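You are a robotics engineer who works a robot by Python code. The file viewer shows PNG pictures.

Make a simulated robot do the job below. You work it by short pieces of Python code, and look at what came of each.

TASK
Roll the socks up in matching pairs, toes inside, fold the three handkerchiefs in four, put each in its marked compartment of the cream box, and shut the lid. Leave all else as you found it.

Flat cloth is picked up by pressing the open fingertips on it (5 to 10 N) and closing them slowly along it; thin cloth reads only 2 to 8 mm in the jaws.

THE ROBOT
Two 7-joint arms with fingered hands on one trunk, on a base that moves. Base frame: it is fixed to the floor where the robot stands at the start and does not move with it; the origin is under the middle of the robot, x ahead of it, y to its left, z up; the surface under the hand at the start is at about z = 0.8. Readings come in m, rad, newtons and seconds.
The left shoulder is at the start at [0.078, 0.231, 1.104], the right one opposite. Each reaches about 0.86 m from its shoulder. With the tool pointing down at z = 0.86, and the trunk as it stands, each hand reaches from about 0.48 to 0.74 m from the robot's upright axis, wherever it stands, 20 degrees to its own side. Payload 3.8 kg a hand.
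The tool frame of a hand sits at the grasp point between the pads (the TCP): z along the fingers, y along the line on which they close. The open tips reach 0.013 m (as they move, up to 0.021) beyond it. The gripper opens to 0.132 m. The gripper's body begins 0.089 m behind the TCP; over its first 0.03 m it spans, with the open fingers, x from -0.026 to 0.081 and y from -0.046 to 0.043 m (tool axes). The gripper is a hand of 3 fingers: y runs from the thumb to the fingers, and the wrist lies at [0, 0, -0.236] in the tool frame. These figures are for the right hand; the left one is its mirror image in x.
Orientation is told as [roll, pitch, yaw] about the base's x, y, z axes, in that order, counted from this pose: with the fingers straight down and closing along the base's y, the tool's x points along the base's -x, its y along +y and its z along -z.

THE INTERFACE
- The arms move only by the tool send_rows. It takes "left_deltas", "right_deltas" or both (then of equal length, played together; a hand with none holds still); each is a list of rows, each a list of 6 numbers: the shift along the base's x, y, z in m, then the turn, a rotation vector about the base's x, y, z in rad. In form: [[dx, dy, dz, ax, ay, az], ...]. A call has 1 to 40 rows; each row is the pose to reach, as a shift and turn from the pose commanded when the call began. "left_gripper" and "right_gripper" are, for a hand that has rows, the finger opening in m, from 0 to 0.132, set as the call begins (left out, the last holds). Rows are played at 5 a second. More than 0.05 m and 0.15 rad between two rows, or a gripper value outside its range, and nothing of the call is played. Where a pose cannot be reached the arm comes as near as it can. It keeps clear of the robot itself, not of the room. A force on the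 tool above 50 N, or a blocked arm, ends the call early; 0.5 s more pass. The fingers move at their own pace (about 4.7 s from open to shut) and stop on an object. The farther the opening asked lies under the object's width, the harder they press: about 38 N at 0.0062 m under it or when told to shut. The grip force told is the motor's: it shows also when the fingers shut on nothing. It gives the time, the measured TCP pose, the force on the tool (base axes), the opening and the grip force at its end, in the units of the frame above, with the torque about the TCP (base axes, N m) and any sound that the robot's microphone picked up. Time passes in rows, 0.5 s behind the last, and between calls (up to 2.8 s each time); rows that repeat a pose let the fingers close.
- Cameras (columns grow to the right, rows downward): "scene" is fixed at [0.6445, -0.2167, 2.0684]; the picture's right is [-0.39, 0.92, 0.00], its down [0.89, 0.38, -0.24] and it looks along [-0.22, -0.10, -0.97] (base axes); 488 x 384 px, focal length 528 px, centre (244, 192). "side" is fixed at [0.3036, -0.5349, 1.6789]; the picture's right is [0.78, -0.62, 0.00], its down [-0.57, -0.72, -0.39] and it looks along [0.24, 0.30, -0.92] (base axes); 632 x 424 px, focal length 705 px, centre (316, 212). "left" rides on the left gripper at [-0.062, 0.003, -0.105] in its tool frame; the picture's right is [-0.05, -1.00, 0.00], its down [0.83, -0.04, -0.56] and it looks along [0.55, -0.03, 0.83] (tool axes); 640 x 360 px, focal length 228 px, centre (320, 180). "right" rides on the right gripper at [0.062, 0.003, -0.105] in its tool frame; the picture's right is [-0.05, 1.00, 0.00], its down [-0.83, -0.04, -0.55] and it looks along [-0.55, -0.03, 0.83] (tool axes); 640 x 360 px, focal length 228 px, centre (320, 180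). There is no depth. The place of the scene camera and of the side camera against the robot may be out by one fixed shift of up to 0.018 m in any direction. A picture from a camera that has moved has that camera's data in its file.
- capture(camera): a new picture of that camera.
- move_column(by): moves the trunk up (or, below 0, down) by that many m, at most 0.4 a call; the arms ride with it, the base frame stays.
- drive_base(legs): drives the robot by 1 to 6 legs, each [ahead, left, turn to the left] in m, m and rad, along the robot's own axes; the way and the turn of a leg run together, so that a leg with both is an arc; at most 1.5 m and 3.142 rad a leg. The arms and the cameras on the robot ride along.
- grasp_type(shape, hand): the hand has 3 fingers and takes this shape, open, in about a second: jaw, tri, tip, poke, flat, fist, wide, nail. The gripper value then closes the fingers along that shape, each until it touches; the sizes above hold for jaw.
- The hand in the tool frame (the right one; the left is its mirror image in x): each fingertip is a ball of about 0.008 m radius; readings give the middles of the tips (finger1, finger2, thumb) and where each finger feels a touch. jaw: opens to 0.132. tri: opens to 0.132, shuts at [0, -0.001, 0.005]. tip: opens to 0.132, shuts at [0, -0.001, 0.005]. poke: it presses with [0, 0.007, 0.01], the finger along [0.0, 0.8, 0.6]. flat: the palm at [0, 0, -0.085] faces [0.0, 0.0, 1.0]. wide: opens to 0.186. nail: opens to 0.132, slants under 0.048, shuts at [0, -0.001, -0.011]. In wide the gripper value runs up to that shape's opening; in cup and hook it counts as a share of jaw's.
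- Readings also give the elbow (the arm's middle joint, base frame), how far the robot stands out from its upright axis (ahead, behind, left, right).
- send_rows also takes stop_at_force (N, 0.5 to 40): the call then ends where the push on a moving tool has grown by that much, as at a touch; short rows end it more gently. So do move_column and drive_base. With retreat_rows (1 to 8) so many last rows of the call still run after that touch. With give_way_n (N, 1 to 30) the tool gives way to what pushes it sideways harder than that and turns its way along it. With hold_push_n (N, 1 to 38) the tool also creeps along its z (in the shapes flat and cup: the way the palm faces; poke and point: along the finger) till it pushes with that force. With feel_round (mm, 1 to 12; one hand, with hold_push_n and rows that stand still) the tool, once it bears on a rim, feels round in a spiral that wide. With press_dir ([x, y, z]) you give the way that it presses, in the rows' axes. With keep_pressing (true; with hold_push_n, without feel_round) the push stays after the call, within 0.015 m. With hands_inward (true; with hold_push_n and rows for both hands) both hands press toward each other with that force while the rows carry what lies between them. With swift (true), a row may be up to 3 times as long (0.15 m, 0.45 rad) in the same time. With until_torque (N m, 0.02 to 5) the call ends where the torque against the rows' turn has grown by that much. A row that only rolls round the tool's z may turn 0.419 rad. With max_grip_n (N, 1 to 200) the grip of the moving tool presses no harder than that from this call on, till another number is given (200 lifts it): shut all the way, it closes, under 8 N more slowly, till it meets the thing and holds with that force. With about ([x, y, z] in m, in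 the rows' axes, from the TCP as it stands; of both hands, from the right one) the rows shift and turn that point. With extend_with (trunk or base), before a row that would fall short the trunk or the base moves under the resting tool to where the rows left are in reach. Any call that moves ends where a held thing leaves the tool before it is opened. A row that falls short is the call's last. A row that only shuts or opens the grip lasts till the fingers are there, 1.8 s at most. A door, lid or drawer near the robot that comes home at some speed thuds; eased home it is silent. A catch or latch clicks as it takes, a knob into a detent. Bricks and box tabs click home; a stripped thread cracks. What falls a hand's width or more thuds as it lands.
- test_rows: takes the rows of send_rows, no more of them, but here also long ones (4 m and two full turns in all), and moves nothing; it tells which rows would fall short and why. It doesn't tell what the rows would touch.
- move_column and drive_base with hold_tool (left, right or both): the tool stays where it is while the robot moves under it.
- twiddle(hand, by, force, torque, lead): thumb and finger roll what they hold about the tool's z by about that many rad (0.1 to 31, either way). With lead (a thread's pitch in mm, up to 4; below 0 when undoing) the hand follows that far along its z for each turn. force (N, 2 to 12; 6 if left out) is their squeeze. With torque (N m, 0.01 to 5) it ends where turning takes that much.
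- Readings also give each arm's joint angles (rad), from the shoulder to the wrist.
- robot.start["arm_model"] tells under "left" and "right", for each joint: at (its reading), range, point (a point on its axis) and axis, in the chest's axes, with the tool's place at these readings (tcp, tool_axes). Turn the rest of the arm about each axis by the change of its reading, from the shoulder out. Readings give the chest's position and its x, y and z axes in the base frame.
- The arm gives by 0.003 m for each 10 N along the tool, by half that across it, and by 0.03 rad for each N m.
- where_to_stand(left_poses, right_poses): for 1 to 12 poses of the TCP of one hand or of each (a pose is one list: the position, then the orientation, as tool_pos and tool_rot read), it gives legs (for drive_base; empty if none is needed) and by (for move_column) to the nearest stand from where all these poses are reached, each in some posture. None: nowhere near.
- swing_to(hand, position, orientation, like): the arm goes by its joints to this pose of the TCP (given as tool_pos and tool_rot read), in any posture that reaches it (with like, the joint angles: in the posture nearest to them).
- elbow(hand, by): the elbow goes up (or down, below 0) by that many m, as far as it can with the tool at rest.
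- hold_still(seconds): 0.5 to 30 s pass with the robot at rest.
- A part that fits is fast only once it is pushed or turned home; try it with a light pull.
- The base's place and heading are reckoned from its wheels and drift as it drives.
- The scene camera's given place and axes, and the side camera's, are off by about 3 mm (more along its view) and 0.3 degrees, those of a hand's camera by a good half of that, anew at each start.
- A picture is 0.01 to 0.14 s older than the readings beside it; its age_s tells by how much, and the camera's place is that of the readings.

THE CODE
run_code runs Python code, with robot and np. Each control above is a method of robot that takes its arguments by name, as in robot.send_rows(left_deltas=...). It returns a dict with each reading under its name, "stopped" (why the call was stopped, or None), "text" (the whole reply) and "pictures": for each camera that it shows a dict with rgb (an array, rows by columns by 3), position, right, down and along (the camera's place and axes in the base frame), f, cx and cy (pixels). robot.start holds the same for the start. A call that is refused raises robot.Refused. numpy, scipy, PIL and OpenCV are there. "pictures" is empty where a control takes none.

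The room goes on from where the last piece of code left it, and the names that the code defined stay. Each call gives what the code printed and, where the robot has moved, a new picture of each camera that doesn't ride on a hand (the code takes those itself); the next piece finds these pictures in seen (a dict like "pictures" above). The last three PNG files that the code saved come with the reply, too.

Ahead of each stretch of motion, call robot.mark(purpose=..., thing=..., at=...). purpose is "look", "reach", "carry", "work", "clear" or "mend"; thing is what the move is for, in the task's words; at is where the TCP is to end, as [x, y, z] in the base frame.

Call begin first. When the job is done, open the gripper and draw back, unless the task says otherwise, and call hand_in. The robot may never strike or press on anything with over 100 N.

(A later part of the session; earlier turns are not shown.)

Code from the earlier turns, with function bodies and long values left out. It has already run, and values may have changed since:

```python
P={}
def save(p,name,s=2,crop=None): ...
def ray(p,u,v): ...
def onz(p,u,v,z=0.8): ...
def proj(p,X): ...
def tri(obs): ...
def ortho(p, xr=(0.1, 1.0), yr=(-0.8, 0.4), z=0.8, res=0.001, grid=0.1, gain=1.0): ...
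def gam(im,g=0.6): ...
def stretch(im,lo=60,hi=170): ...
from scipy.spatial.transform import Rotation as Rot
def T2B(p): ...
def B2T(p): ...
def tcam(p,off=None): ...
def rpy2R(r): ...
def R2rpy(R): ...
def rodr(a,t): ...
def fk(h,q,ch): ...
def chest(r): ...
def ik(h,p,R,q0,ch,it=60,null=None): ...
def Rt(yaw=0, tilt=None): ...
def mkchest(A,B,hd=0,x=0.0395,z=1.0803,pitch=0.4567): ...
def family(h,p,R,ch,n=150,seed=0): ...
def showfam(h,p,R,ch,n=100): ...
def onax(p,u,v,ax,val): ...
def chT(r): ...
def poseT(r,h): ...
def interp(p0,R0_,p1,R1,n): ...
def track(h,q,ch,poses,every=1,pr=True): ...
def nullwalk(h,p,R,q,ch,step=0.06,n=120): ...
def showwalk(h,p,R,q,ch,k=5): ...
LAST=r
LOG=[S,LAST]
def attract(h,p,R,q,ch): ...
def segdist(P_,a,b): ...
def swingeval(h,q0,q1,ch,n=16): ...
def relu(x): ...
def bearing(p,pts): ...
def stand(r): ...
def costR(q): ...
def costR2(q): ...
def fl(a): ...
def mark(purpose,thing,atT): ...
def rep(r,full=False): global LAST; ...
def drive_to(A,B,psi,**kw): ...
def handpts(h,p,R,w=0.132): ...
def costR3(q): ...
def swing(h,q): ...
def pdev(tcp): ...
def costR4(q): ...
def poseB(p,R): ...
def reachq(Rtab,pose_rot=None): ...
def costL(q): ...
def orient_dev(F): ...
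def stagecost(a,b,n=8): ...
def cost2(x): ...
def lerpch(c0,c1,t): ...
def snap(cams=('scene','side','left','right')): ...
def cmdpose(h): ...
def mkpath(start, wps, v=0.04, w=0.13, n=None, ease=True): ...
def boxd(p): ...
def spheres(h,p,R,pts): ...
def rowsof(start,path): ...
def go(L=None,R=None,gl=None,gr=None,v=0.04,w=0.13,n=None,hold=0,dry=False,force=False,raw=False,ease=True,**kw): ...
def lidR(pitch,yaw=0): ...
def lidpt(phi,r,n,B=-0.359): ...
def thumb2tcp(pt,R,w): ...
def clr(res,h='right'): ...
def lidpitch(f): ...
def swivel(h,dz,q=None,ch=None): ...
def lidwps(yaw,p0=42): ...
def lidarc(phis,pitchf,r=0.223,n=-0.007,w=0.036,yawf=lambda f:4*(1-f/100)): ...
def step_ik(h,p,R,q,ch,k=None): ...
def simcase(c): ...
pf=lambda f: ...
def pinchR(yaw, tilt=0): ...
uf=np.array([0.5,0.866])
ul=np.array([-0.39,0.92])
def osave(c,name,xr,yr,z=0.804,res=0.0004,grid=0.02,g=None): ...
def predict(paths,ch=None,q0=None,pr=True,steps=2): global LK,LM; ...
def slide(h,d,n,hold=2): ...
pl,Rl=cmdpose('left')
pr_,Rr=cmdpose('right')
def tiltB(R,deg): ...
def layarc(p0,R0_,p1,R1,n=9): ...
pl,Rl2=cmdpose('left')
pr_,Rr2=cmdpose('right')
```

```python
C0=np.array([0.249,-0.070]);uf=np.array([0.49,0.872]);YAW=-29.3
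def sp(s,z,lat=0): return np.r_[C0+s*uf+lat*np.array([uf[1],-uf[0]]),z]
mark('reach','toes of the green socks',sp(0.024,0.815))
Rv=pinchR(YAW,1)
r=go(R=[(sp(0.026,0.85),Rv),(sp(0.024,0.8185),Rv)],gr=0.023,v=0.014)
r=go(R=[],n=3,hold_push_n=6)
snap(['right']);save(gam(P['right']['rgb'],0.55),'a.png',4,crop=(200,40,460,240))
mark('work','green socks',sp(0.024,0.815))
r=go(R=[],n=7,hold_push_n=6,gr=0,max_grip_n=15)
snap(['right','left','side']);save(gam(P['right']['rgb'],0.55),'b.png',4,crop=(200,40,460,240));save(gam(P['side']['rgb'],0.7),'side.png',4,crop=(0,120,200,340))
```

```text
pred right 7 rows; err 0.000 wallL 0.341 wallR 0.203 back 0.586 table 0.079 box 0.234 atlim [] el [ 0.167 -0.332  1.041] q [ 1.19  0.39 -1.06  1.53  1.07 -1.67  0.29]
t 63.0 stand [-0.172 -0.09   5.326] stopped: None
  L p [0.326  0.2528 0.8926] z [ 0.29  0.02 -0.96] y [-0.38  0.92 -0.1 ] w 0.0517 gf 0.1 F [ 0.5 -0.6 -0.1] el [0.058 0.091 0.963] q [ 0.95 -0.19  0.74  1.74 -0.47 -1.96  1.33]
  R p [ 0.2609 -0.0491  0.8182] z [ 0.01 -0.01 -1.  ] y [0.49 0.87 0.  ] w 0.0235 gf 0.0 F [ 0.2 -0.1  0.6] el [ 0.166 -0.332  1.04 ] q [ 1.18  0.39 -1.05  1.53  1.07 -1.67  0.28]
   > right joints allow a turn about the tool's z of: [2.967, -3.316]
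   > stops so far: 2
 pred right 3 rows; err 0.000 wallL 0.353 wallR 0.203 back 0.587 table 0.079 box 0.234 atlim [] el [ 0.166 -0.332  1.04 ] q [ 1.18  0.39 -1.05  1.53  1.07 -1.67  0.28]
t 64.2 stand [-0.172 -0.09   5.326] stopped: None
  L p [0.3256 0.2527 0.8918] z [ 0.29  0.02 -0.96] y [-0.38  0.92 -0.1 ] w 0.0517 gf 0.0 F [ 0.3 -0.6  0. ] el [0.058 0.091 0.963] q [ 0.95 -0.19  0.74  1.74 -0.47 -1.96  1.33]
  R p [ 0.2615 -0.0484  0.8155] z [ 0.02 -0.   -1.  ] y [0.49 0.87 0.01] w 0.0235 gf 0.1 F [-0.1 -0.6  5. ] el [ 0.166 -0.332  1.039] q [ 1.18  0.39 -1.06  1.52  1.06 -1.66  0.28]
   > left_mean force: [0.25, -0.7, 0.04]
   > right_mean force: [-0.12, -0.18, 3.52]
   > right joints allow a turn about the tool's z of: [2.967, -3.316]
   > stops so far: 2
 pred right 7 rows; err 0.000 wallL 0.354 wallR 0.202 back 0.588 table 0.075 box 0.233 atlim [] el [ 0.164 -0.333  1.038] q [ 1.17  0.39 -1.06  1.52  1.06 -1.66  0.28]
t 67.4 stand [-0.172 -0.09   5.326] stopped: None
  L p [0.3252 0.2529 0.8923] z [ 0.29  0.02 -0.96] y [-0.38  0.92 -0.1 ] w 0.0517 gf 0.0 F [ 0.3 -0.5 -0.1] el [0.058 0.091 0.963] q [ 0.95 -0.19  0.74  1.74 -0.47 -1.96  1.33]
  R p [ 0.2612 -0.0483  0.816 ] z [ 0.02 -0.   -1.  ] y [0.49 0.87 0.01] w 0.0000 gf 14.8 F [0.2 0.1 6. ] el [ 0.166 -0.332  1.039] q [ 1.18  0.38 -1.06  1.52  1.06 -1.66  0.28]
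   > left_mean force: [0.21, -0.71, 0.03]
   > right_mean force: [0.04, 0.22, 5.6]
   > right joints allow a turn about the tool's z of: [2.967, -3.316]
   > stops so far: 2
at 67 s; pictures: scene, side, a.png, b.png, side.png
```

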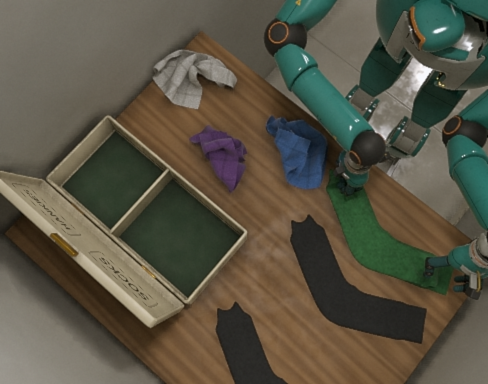

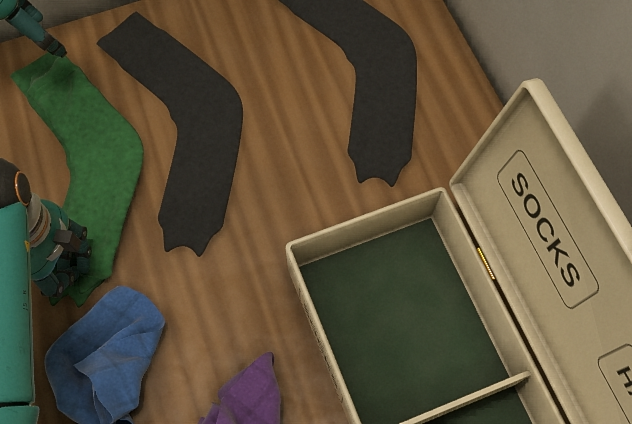

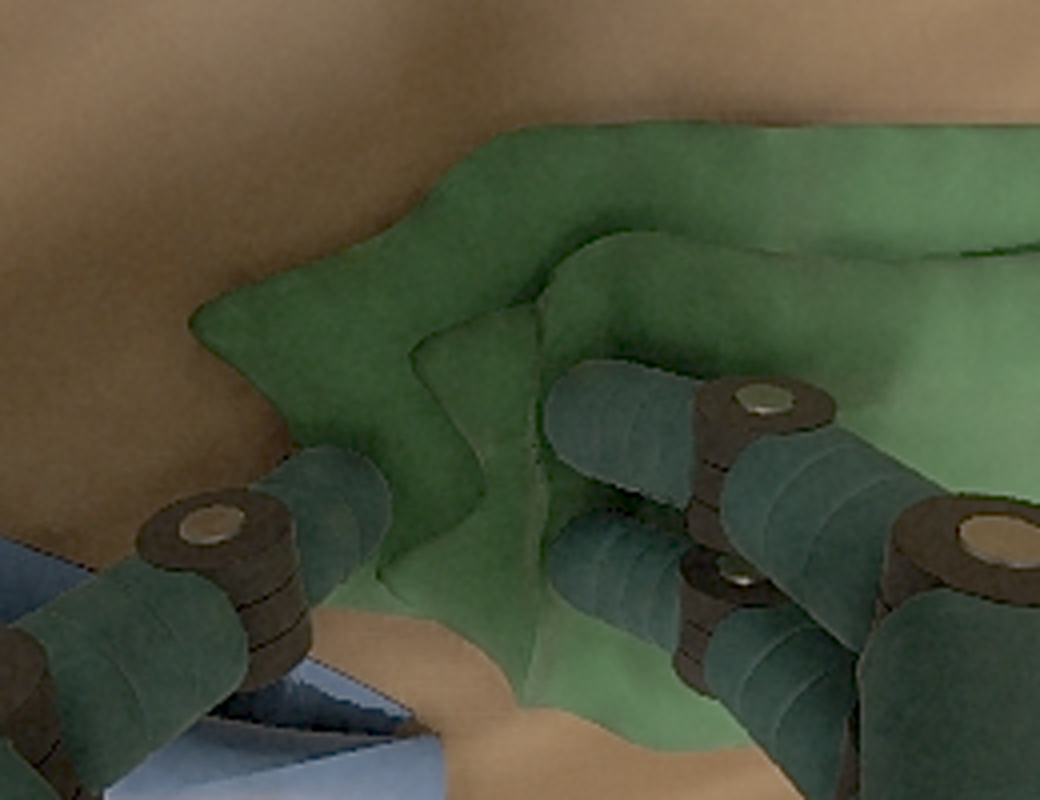

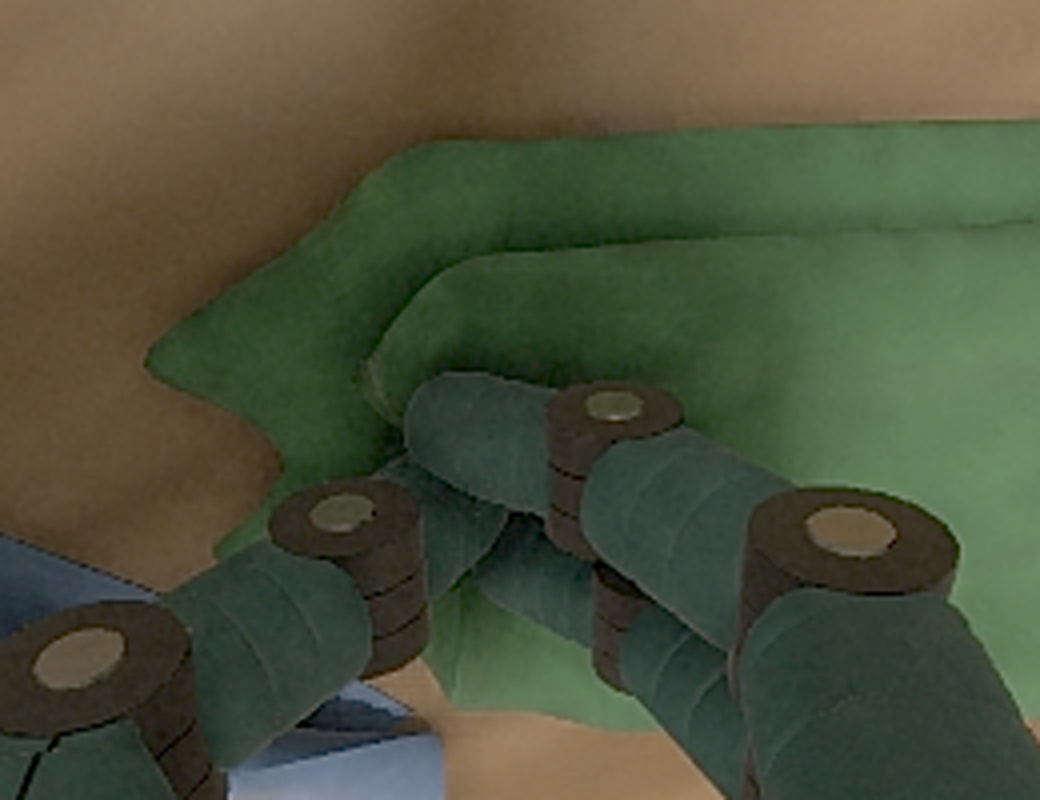

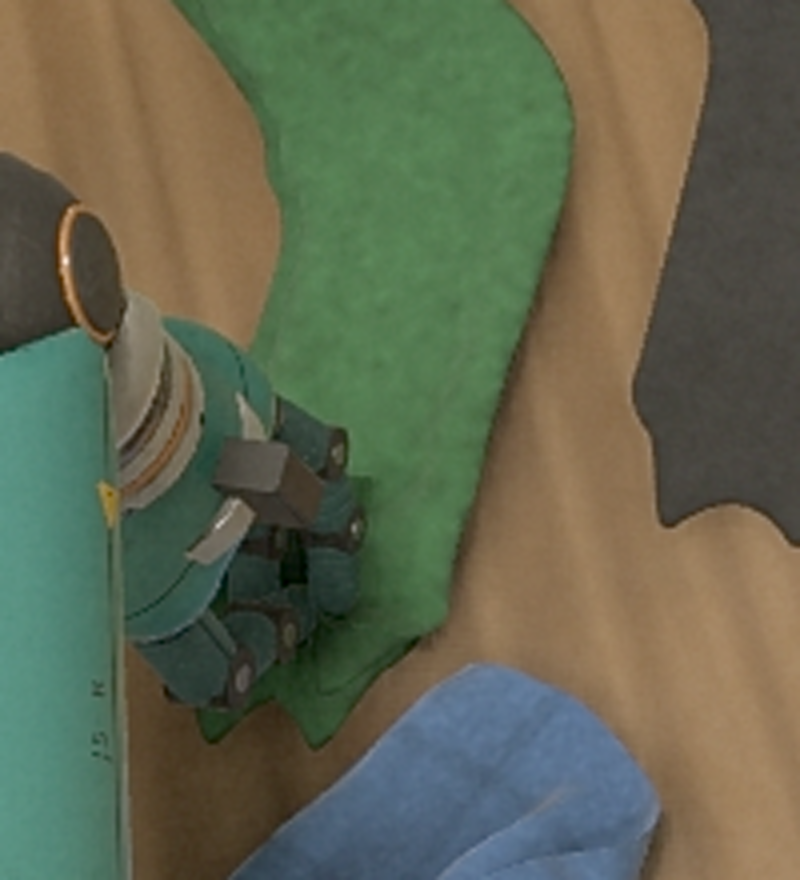

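```python
print([ (l['t'],np.round(rpy2R(l['right_tool_rot']).T@np.array(l['right_torque']),3)) for l in LOG[-3:]]);print(LAST['right_fingertips'])
mark('mend','toes of the green socks',sp(0.024,0.84))
r=go(R=[(sp(0.024,0.838),Rv)],v=0.01)
snap(['right','left','side']);save(gam(P['right']['rgb'],0.55),'b.png',4,crop=(200,40,460,240));save(gam(P['side']['rgb'],0.7),'side.png',4,crop=(0,120,200,340))
```

```text
[(63.0, array([ 0.015,  0.028, -0.   ])), (64.2, array([-0.07 ,  0.016,  0.001])), (67.4, array([-0.023, -0.106, -0.   ]))]
[[0.0114, -0.0006, 0.0038], [-0.0119, 0.0072, 0.0058], [0.0002, -0.0039, 0.0041]]
 pred right 4 rows; err 0.000 wallL 0.352 wallR 0.202 back 0.588 table 0.079 box 0.234 atlim [] el [ 0.17  -0.332  1.049] q [ 1.21  0.39 -1.03  1.55  1.09 -1.71  0.3 ]
t 68.7 stand [-0.172 -0.09   5.326] stopped: None
  L p [0.3256 0.2529 0.8926] z [ 0.29  0.02 -0.96] y [-0.38  0.92 -0.1 ] w 0.0517 gf 0.0 F [ 0.3 -0.5  0.3] el [0.058 0.091 0.963] q [ 0.95 -0.19  0.74  1.74 -0.47 -1.96  1.33]
  R p [ 0.2602 -0.0489  0.8377] z [ 0.01 -0.01 -1.  ] y [ 0.49  0.87 -0.  ] w 0.0000 gf 15.5 F [-0.2  0.1  0. ] el [ 0.17  -0.331  1.048] q [ 1.21  0.39 -1.03  1.55  1.09 -1.71  0.3 ]
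   > right joints allow a turn about the tool's z of: [2.967, -3.316]
   > stops so far: 2
at 69 s; pictures: scene, side, b.png, side.png
```

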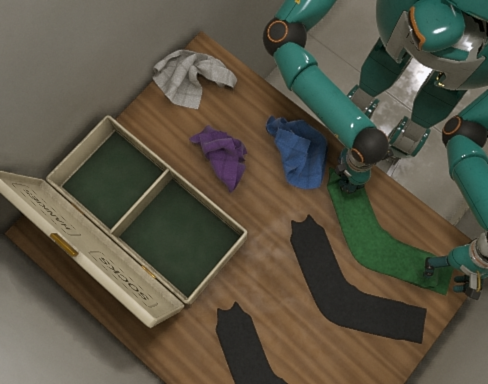

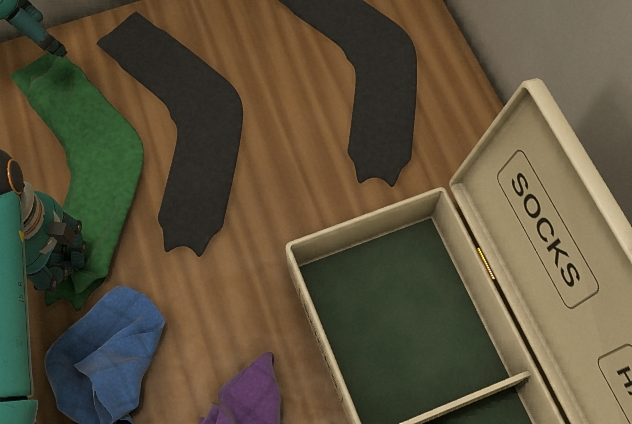

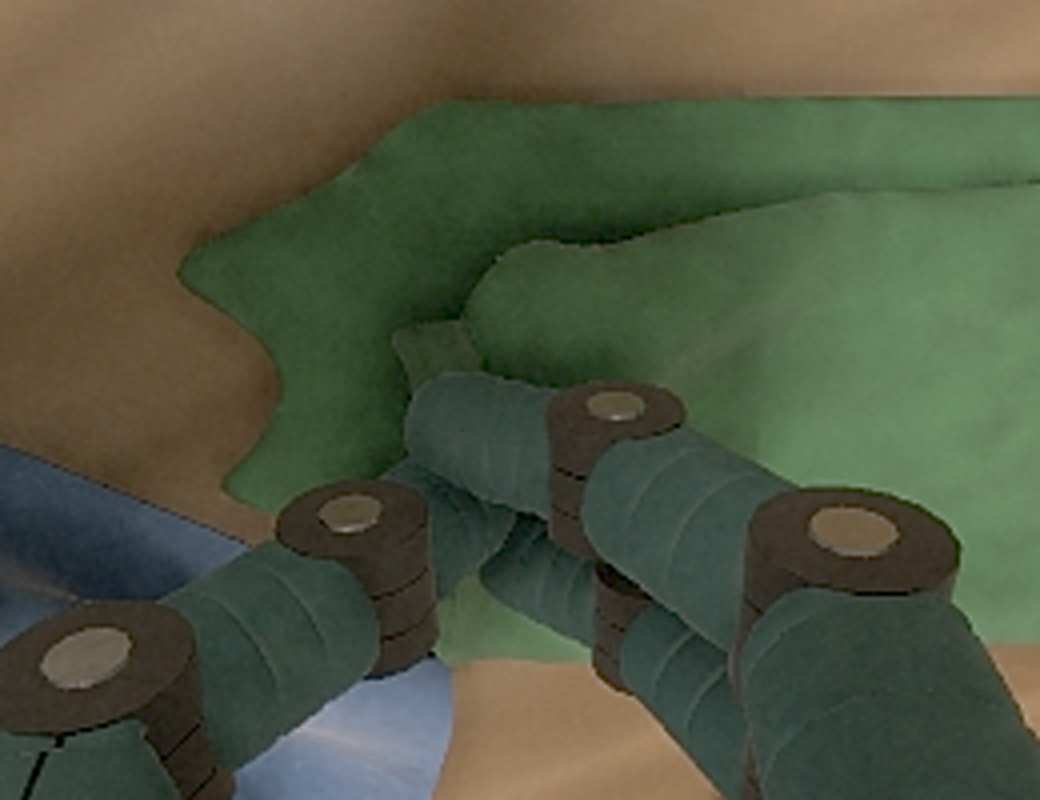

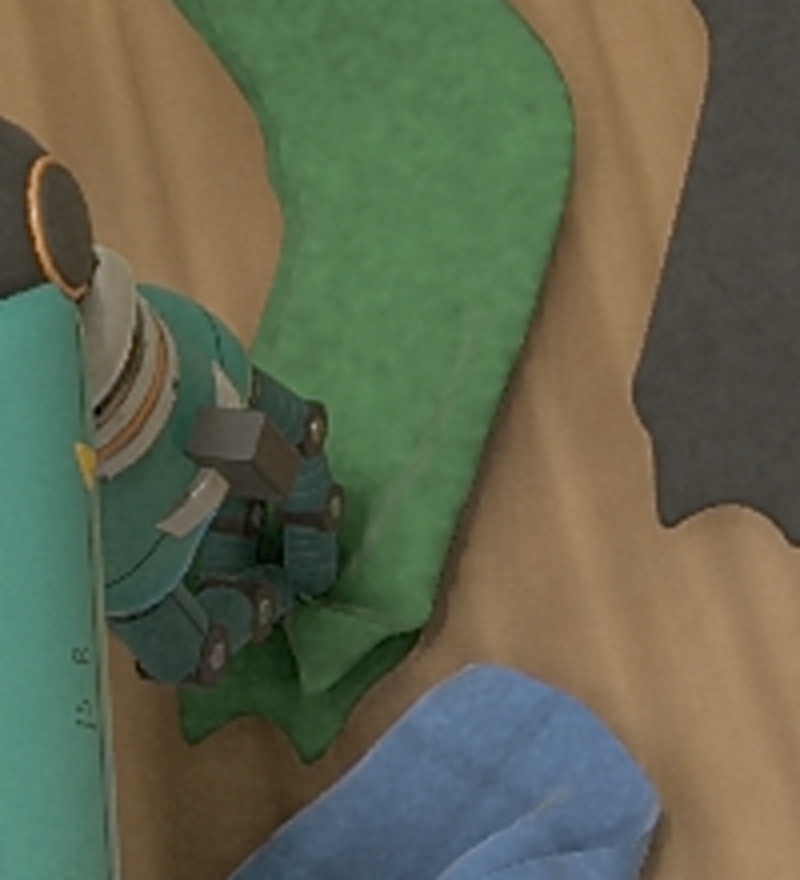

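```python
r=go(R=[(sp(0.016,0.831,-0.012),Rv)],v=0.006)
r=go(R=[(sp(0.016,0.833,-0.012),Rv)],n=4,gr=0.045,hold=3)
snap(['right','left','side']);save(gam(P['right']['rgb'],0.55),'b.png',4,crop=(180,30,480,240));save(gam(P['side']['rgb'],0.7),'side.png',4,crop=(0,20,200,340));osave('right','a.png',(0.17,0.40),(-0.14,0.16),g=0.6)
```

```text
pred right 4 rows; err 0.000 wallL 0.352 wallR 0.199 back 0.589 table 0.092 box 0.240 atlim [] el [ 0.166 -0.336  1.041] q [ 1.18  0.4  -1.04  1.6   1.07 -1.71  0.34]
t 73.9 stand [-0.172 -0.09   5.326] stopped: None
  L p [0.3255 0.2528 0.8922] z [ 0.29  0.02 -0.96] y [-0.38  0.92 -0.1 ] w 0.0517 gf 0.0 F [ 0.5 -0.3  0.2] el [0.058 0.091 0.963] q [ 0.95 -0.19  0.74  1.74 -0.47 -1.96  1.33]
  R p [ 0.2466 -0.05    0.8305] z [ 0.01 -0.02 -1.  ] y [ 0.49  0.87 -0.01] w 0.0000 gf 15.3 F [-0.3  0.2  0. ] el [ 0.167 -0.335  1.041] q [ 1.18  0.39 -1.05  1.6   1.07 -1.71  0.34]
   > right joints allow a turn about the tool's z of: [2.793, -3.491]
   > stops so far: 2
 pred right 7 rows; err 0.000 wallL 0.351 wallR 0.199 back 0.602 table 0.092 box 0.250 atlim [] el [ 0.167 -0.336  1.042] q [ 1.18  0.4  -1.04  1.61  1.08 -1.71  0.34]
t 75.4 stand [-0.172 -0.09   5.326] stopped: None
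  L p [0.3255 0.2528 0.8922] z [ 0.29  0.02 -0.96] y [-0.38  0.92 -0.1 ] w 0.0517 gf 0.0 F [ 0.4 -0.5  0.2] el [0.058 0.091 0.963] q [ 0.95 -0.19  0.74  1.74 -0.47 -1.96  1.33]
  R p [ 0.2466 -0.0508  0.8331] z [ 0.01 -0.01 -1.  ] y [0.49 0.87 0.  ] w 0.0432 gf 0.0 F [-0.2  0.1  0.1] el [ 0.167 -0.337  1.042] q [ 1.18  0.4  -1.04  1.61  1.08 -1.71  0.34]
   > left_mean force: [0.27, -0.61, 0.21]
   > right_mean force: [-0.16, 0.16, 0.12]
   > right joints allow a turn about the tool's z of: [2.793, -3.491]
   > stops so far: 2
at 75 s; pictures: scene, side, b.png, side.png, a.png
```

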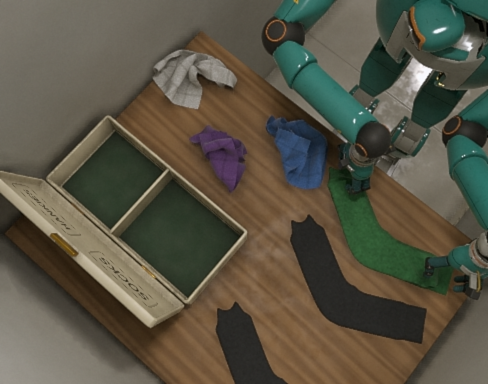

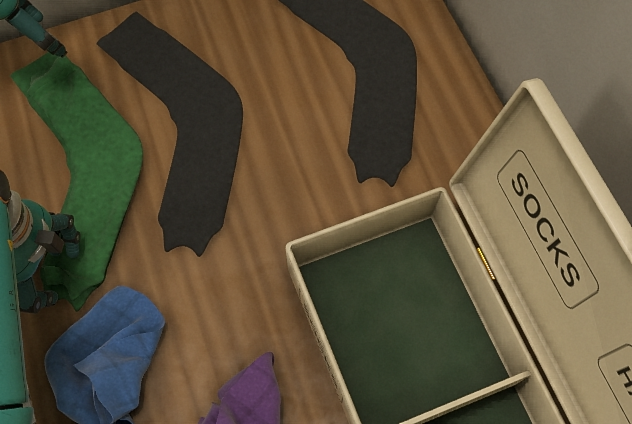

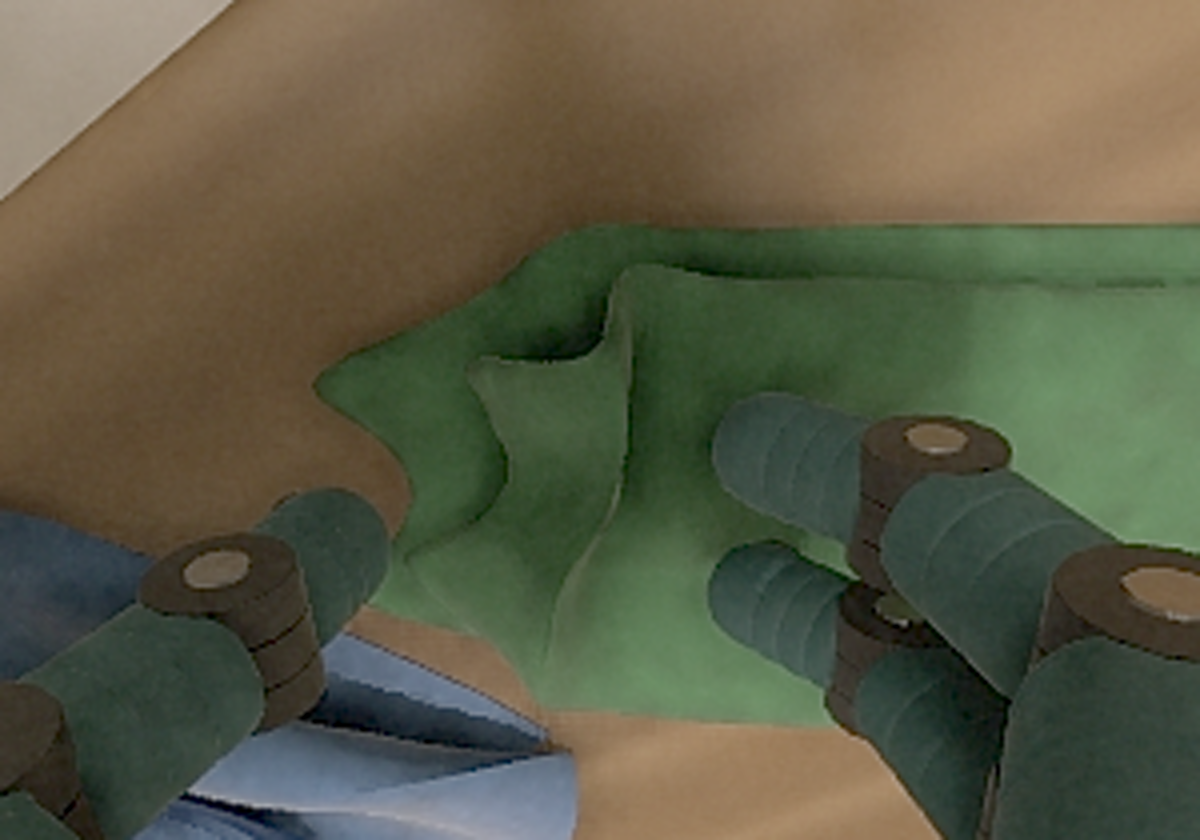

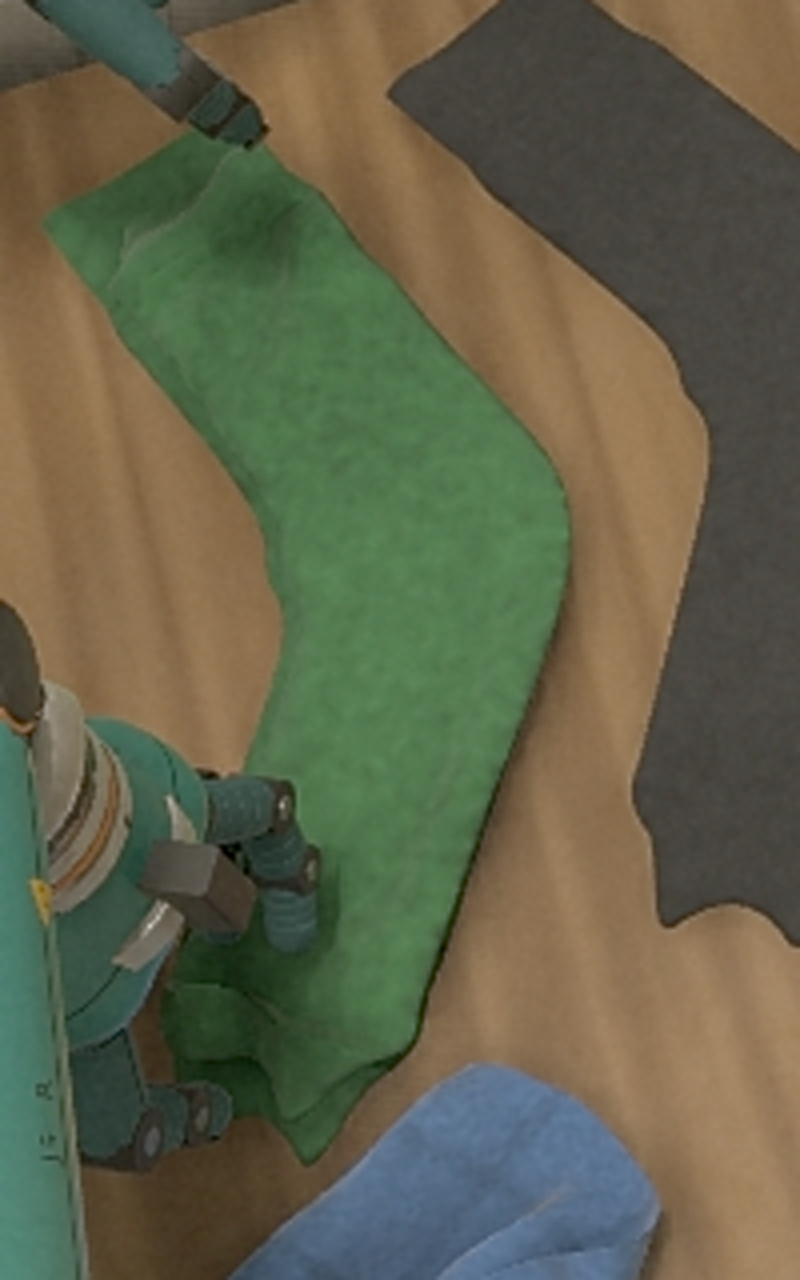

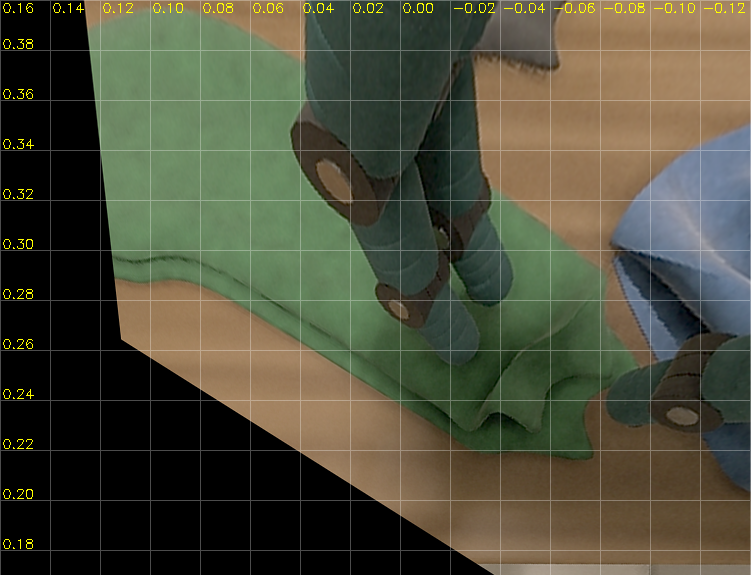

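```python
C0=np.array([0.240,-0.076]);uf=np.array([0.5,0.866]);YAW=-30
def rollR(yaw,lean,tilt=0):
    # lean>0: wrist moves toward the tool's +y side (forward along the roll)
    return Rot.from_euler('z',np.radians(yaw)).as_matrix()@Rot.from_euler('x',-np.radians(lean)).as_matrix()@Rt(0,[0,-tilt,0])
print(rollR(0,20)[:,2])
def tq(h='right'): return (rpy2R(LAST[h+'_tool_rot']).T@np.array(LAST[h+'_torque'])).round(3)
mark('reach','toes of the green socks',sp(0.034,0.815))
Rv=rollR(YAW,-3.0,0.5)
r=go(R=[(sp(0.032,0.828),Rv),(sp(0.034,0.818),Rv)],gr=0.035,v=0.007);print(tq())
r=go(R=[],n=3,hold_push_n=7);print(tq())
snap(['right']);save(gam(P['right']['rgb'],0.55),'a.png',4,crop=(200,40,460,240))
```

```text
[ 0.         -0.34202014 -0.93969262]
 pred right 5 rows; err 0.000 wallL 0.356 wallR 0.192 back 0.596 table 0.079 box 0.239 atlim [] el [ 0.162 -0.342  1.034] q [ 1.15  0.41 -1.04  1.58  1.04 -1.64  0.31]
t 76.7 stand [-0.172 -0.09   5.326] stopped: None
  L p [0.3255 0.2528 0.8922] z [ 0.29  0.02 -0.96] y [-0.38  0.92 -0.1 ] w 0.0517 gf 0.0 F [ 0.3 -0.4  0. ] el [0.058 0.091 0.963] q [ 0.95 -0.19  0.74  1.74 -0.47 -1.96  1.33]
  R p [ 0.2574 -0.046   0.8179] z [ 0.04  0.04 -1.  ] y [0.5  0.87 0.05] w 0.0333 gf 0.1 F [-0.2  0.   0.2] el [ 0.162 -0.342  1.034] q [ 1.15  0.4  -1.04  1.58  1.04 -1.64  0.31]
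   > right joints allow a turn about the tool's z of: [2.967, -3.491]
   > stops so far: 2
[ 0.006 -0.035 -0.002]
 pred right 3 rows; err 0.000 wallL 0.356 wallR 0.193 back 0.597 table 0.080 box 0.240 atlim [] el [ 0.162 -0.342  1.034] q [ 1.15  0.41 -1.04  1.59  1.04 -1.64  0.31]
t 77.7 stand [-0.172 -0.09   5.326] stopped: None
  L p [0.3252 0.2526 0.892 ] z [ 0.29  0.02 -0.96] y [-0.38  0.92 -0.1 ] w 0.0517 gf 0.1 F [ 0.5 -0.5  0.4] el [0.058 0.091 0.963] q [ 0.95 -0.19  0.74  1.74 -0.47 -1.96  1.33]
  R p [ 0.2573 -0.0459  0.8152] z [ 0.04  0.04 -1.  ] y [0.5  0.87 0.05] w 0.0340 gf 0.0 F [-0.8 -0.7  9. ] el [ 0.162 -0.341  1.033] q [ 1.15  0.4  -1.04  1.58  1.03 -1.63  0.31]
   > left_mean force: [0.31, -0.51, 0.24]
   > right_mean force: [-0.73, -0.25, 5.04]
   > right joints allow a turn about the tool's z of: [3.142, -3.491]
   > stops so far: 2
[ 0.104 -0.066 -0.015]
at 78 s; pictures: scene, side, a.png
```

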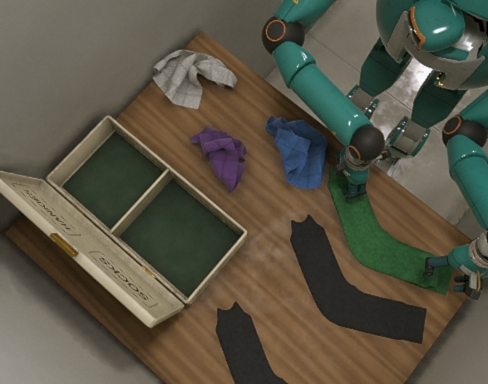

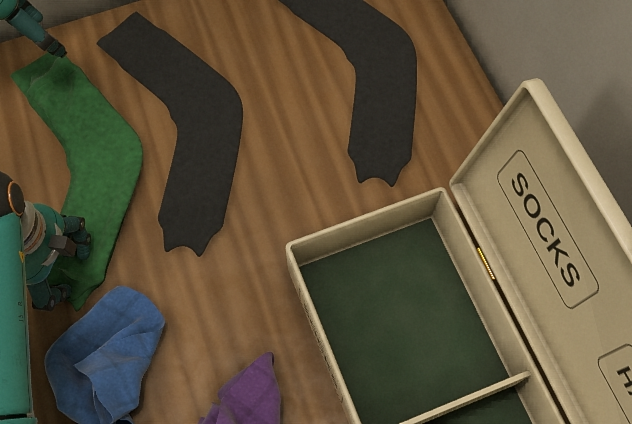

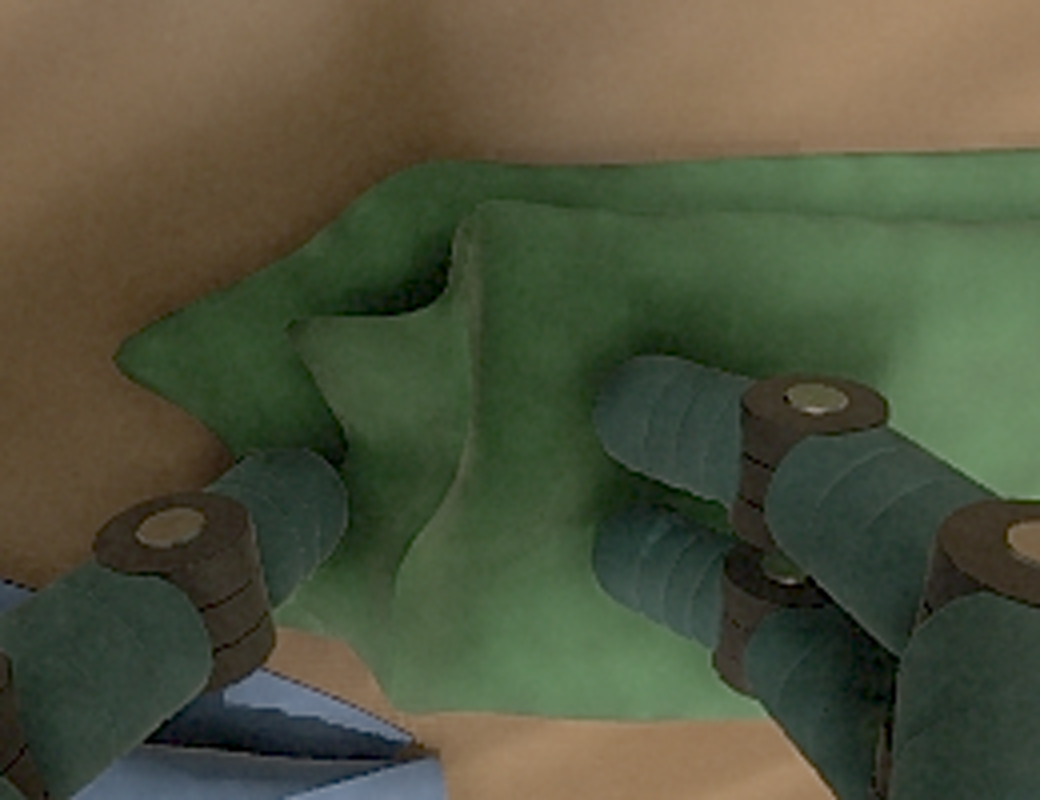

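```python
mark('work','green socks',sp(0.10,0.825))
r=go(R=[],n=8,hold_push_n=7,gr=0,max_grip_n=15);print(tq(),LAST['right_fingertips'])
snap(['right']);save(gam(P['right']['rgb'],0.55),'a.png',4,crop=(200,40,460,240))
r=go(R=[(sp(0.036,0.83),None),(sp(0.045,0.85),rollR(YAW,0,0.5))],v=0.012)
snap(['right','left','side']);save(gam(P['right']['rgb'],0.55),'b.png',4,crop=(180,30,480,240));save(gam(P['side']['rgb'],0.7),'side.png',4,crop=(0,100,200,340))
```

```text
pred right 8 rows; err 0.000 wallL 0.356 wallR 0.194 back 0.597 table 0.074 box 0.239 atlim [] el [ 0.16  -0.341  1.032] q [ 1.15  0.4  -1.05  1.58  1.03 -1.63  0.31]
t 81.5 stand [-0.172 -0.09   5.326] stopped: None
  L p [0.3252 0.2529 0.8925] z [ 0.29  0.02 -0.96] y [-0.38  0.92 -0.1 ] w 0.0517 gf 0.0 F [ 0.3 -0.3  0.1] el [0.058 0.091 0.963] q [ 0.95 -0.19  0.74  1.74 -0.47 -1.96  1.33]
  R p [ 0.2582 -0.0448  0.8159] z [ 0.04  0.04 -1.  ] y [0.5  0.87 0.06] w 0.0000 gf 15.1 F [0.5 0.5 6.4] el [ 0.162 -0.341  1.032] q [ 1.15  0.4  -1.04  1.58  1.03 -1.63  0.31]
   > left_mean force: [0.27, -0.48, 0.13]
   > right_mean force: [0.43, 0.56, 6.65]
   > right joints allow a turn about the tool's z of: [3.142, -3.491]
   > stops so far: 2
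[-0.058 -0.041 -0.002] [[0.0114, 0.01, 0.0049], [-0.0122, 0.0108, 0.0054], [-0.0007, -0.0063, 0.0049]]
 pred right 5 rows; err 0.000 wallL 0.341 wallR 0.193 back 0.584 table 0.078 box 0.240 atlim [] el [ 0.172 -0.32   1.054] q [ 1.23  0.37 -1.01  1.52  1.1  -1.73  0.31]
t 83.0 stand [-0.172 -0.09   5.326] stopped: None
  L p [0.3255 0.253  0.8927] z [ 0.29  0.02 -0.96] y [-0.38  0.92 -0.1 ] w 0.0517 gf 0.0 F [ 0.4 -0.6  0.4] el [0.058 0.091 0.963] q [ 0.95 -0.19  0.74  1.74 -0.47 -1.96  1.33]
  R p [ 0.2631 -0.0376  0.85  ] z [ 0.   -0.01 -1.  ] y [ 0.5   0.86 -0.  ] w 0.0000 gf 14.9 F [-0.2  0.2  0.1] el [ 0.173 -0.319  1.054] q [ 1.23  0.36 -1.01  1.51  1.11 -1.73  0.31]
   > right joints allow a turn about the tool's z of: [2.793, -3.316]
   > stops so far: 2
at 83 s; pictures: scene, side, a.png, b.png, side.png
```

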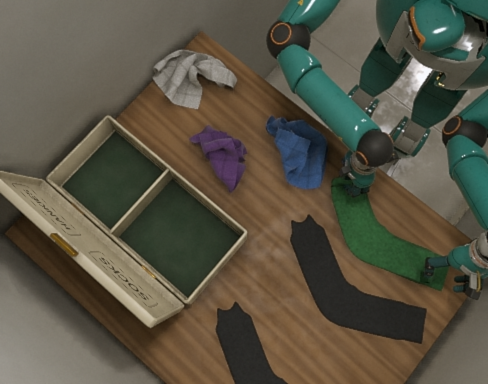

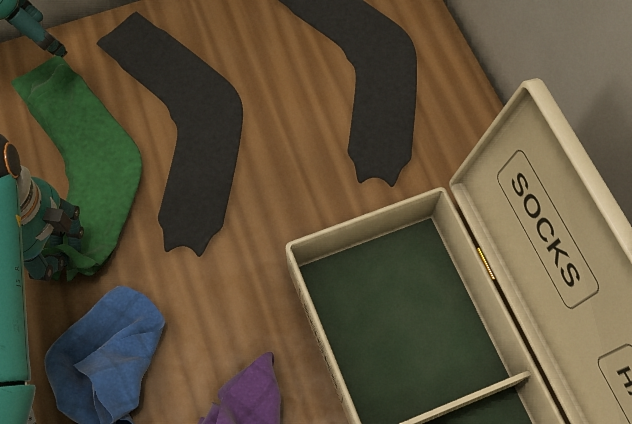

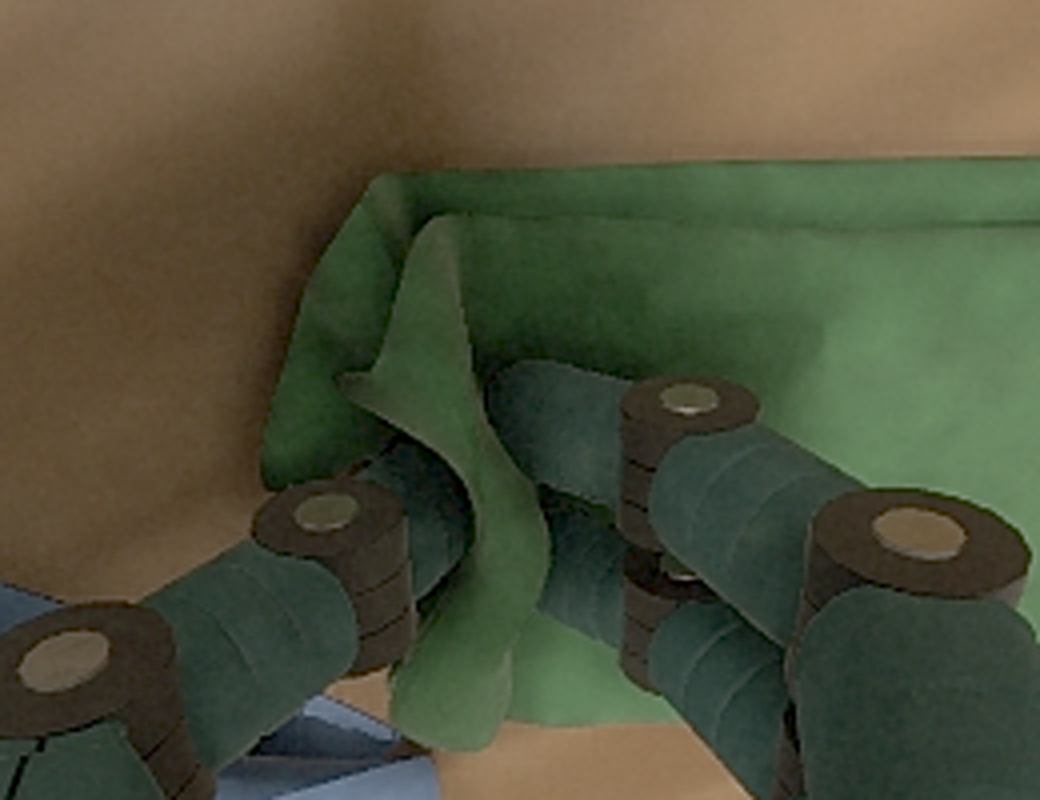

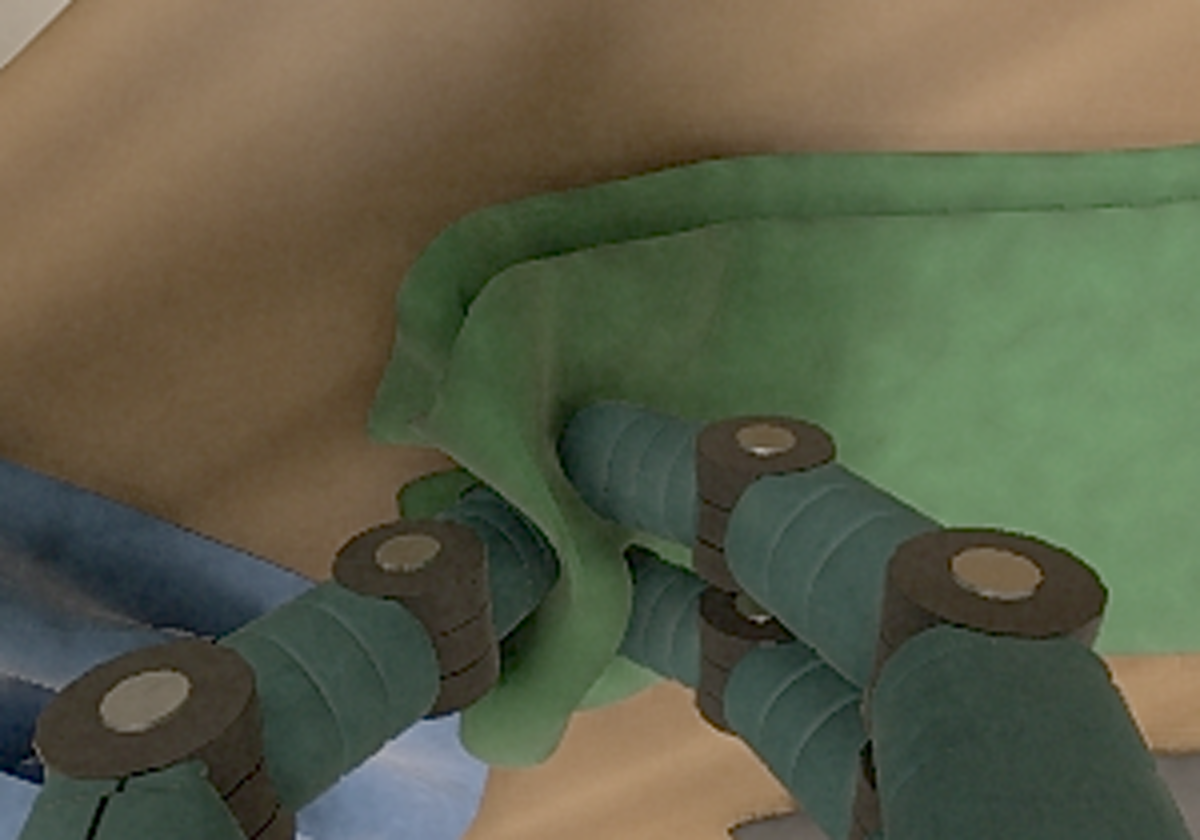

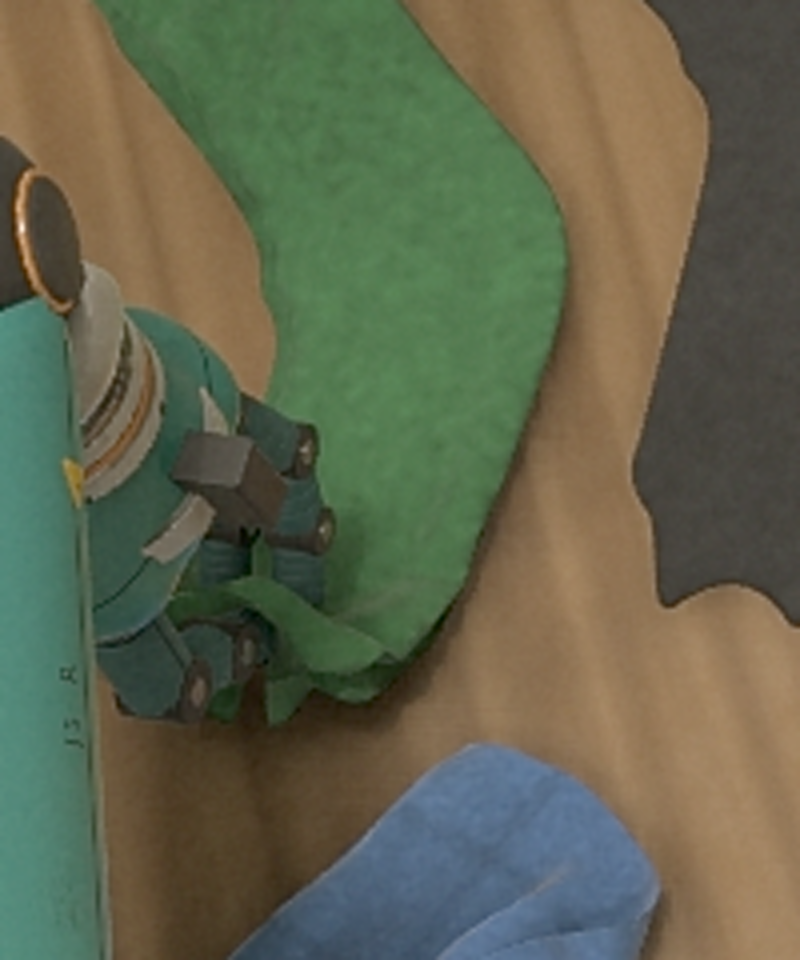

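```python
wps=[(sp(0.07,0.872),rollR(YAW,0)),(sp(0.105,0.866),rollR(YAW,2)),(sp(0.118,0.845),rollR(YAW,4)),(sp(0.118,0.826),rollR(YAW,5))]
r=go(R=wps,v=0.014)
snap();save(gam(P['right']['rgb'],0.55),'b.png',3,crop=(120,20,520,260));save(gam(P['side']['rgb'],0.7),'side.png',4,crop=(0,20,200,320));save(gam(P['left']['rgb'],0.7),'left.png',3,crop=(340,100,640,360))
```

```text
pred right 10 rows; err 0.000 wallL 0.261 wallR 0.219 back 0.536 table 0.087 box 0.238 atlim [] el [ 0.163 -0.216  1.078] q [ 1.39  0.08 -1.05  0.93  1.11 -1.65  0.1 ]
t 85.2 stand [-0.172 -0.09   5.326] stopped: None
  L p [0.3254 0.2529 0.8925] z [ 0.29  0.02 -0.96] y [-0.38  0.92 -0.1 ] w 0.0517 gf 0.2 F [ 0.4 -0.3  0.3] el [0.058 0.091 0.963] q [ 0.95 -0.19  0.74  1.74 -0.47 -1.96  1.33]
  R p [0.299  0.0266 0.8267] z [-0.04 -0.08 -1.  ] y [ 0.49  0.87 -0.09] w 0.0000 gf 14.5 F [-0.2  0.7  1. ] el [ 0.163 -0.215  1.078] q [ 1.39  0.07 -1.04  0.93  1.1  -1.65  0.09]
   > right joints allow a turn about the tool's z of: [3.316, -3.142]
   > stops so far: 2
at 85 s; pictures: scene, side, b.png, side.png, left.png
```

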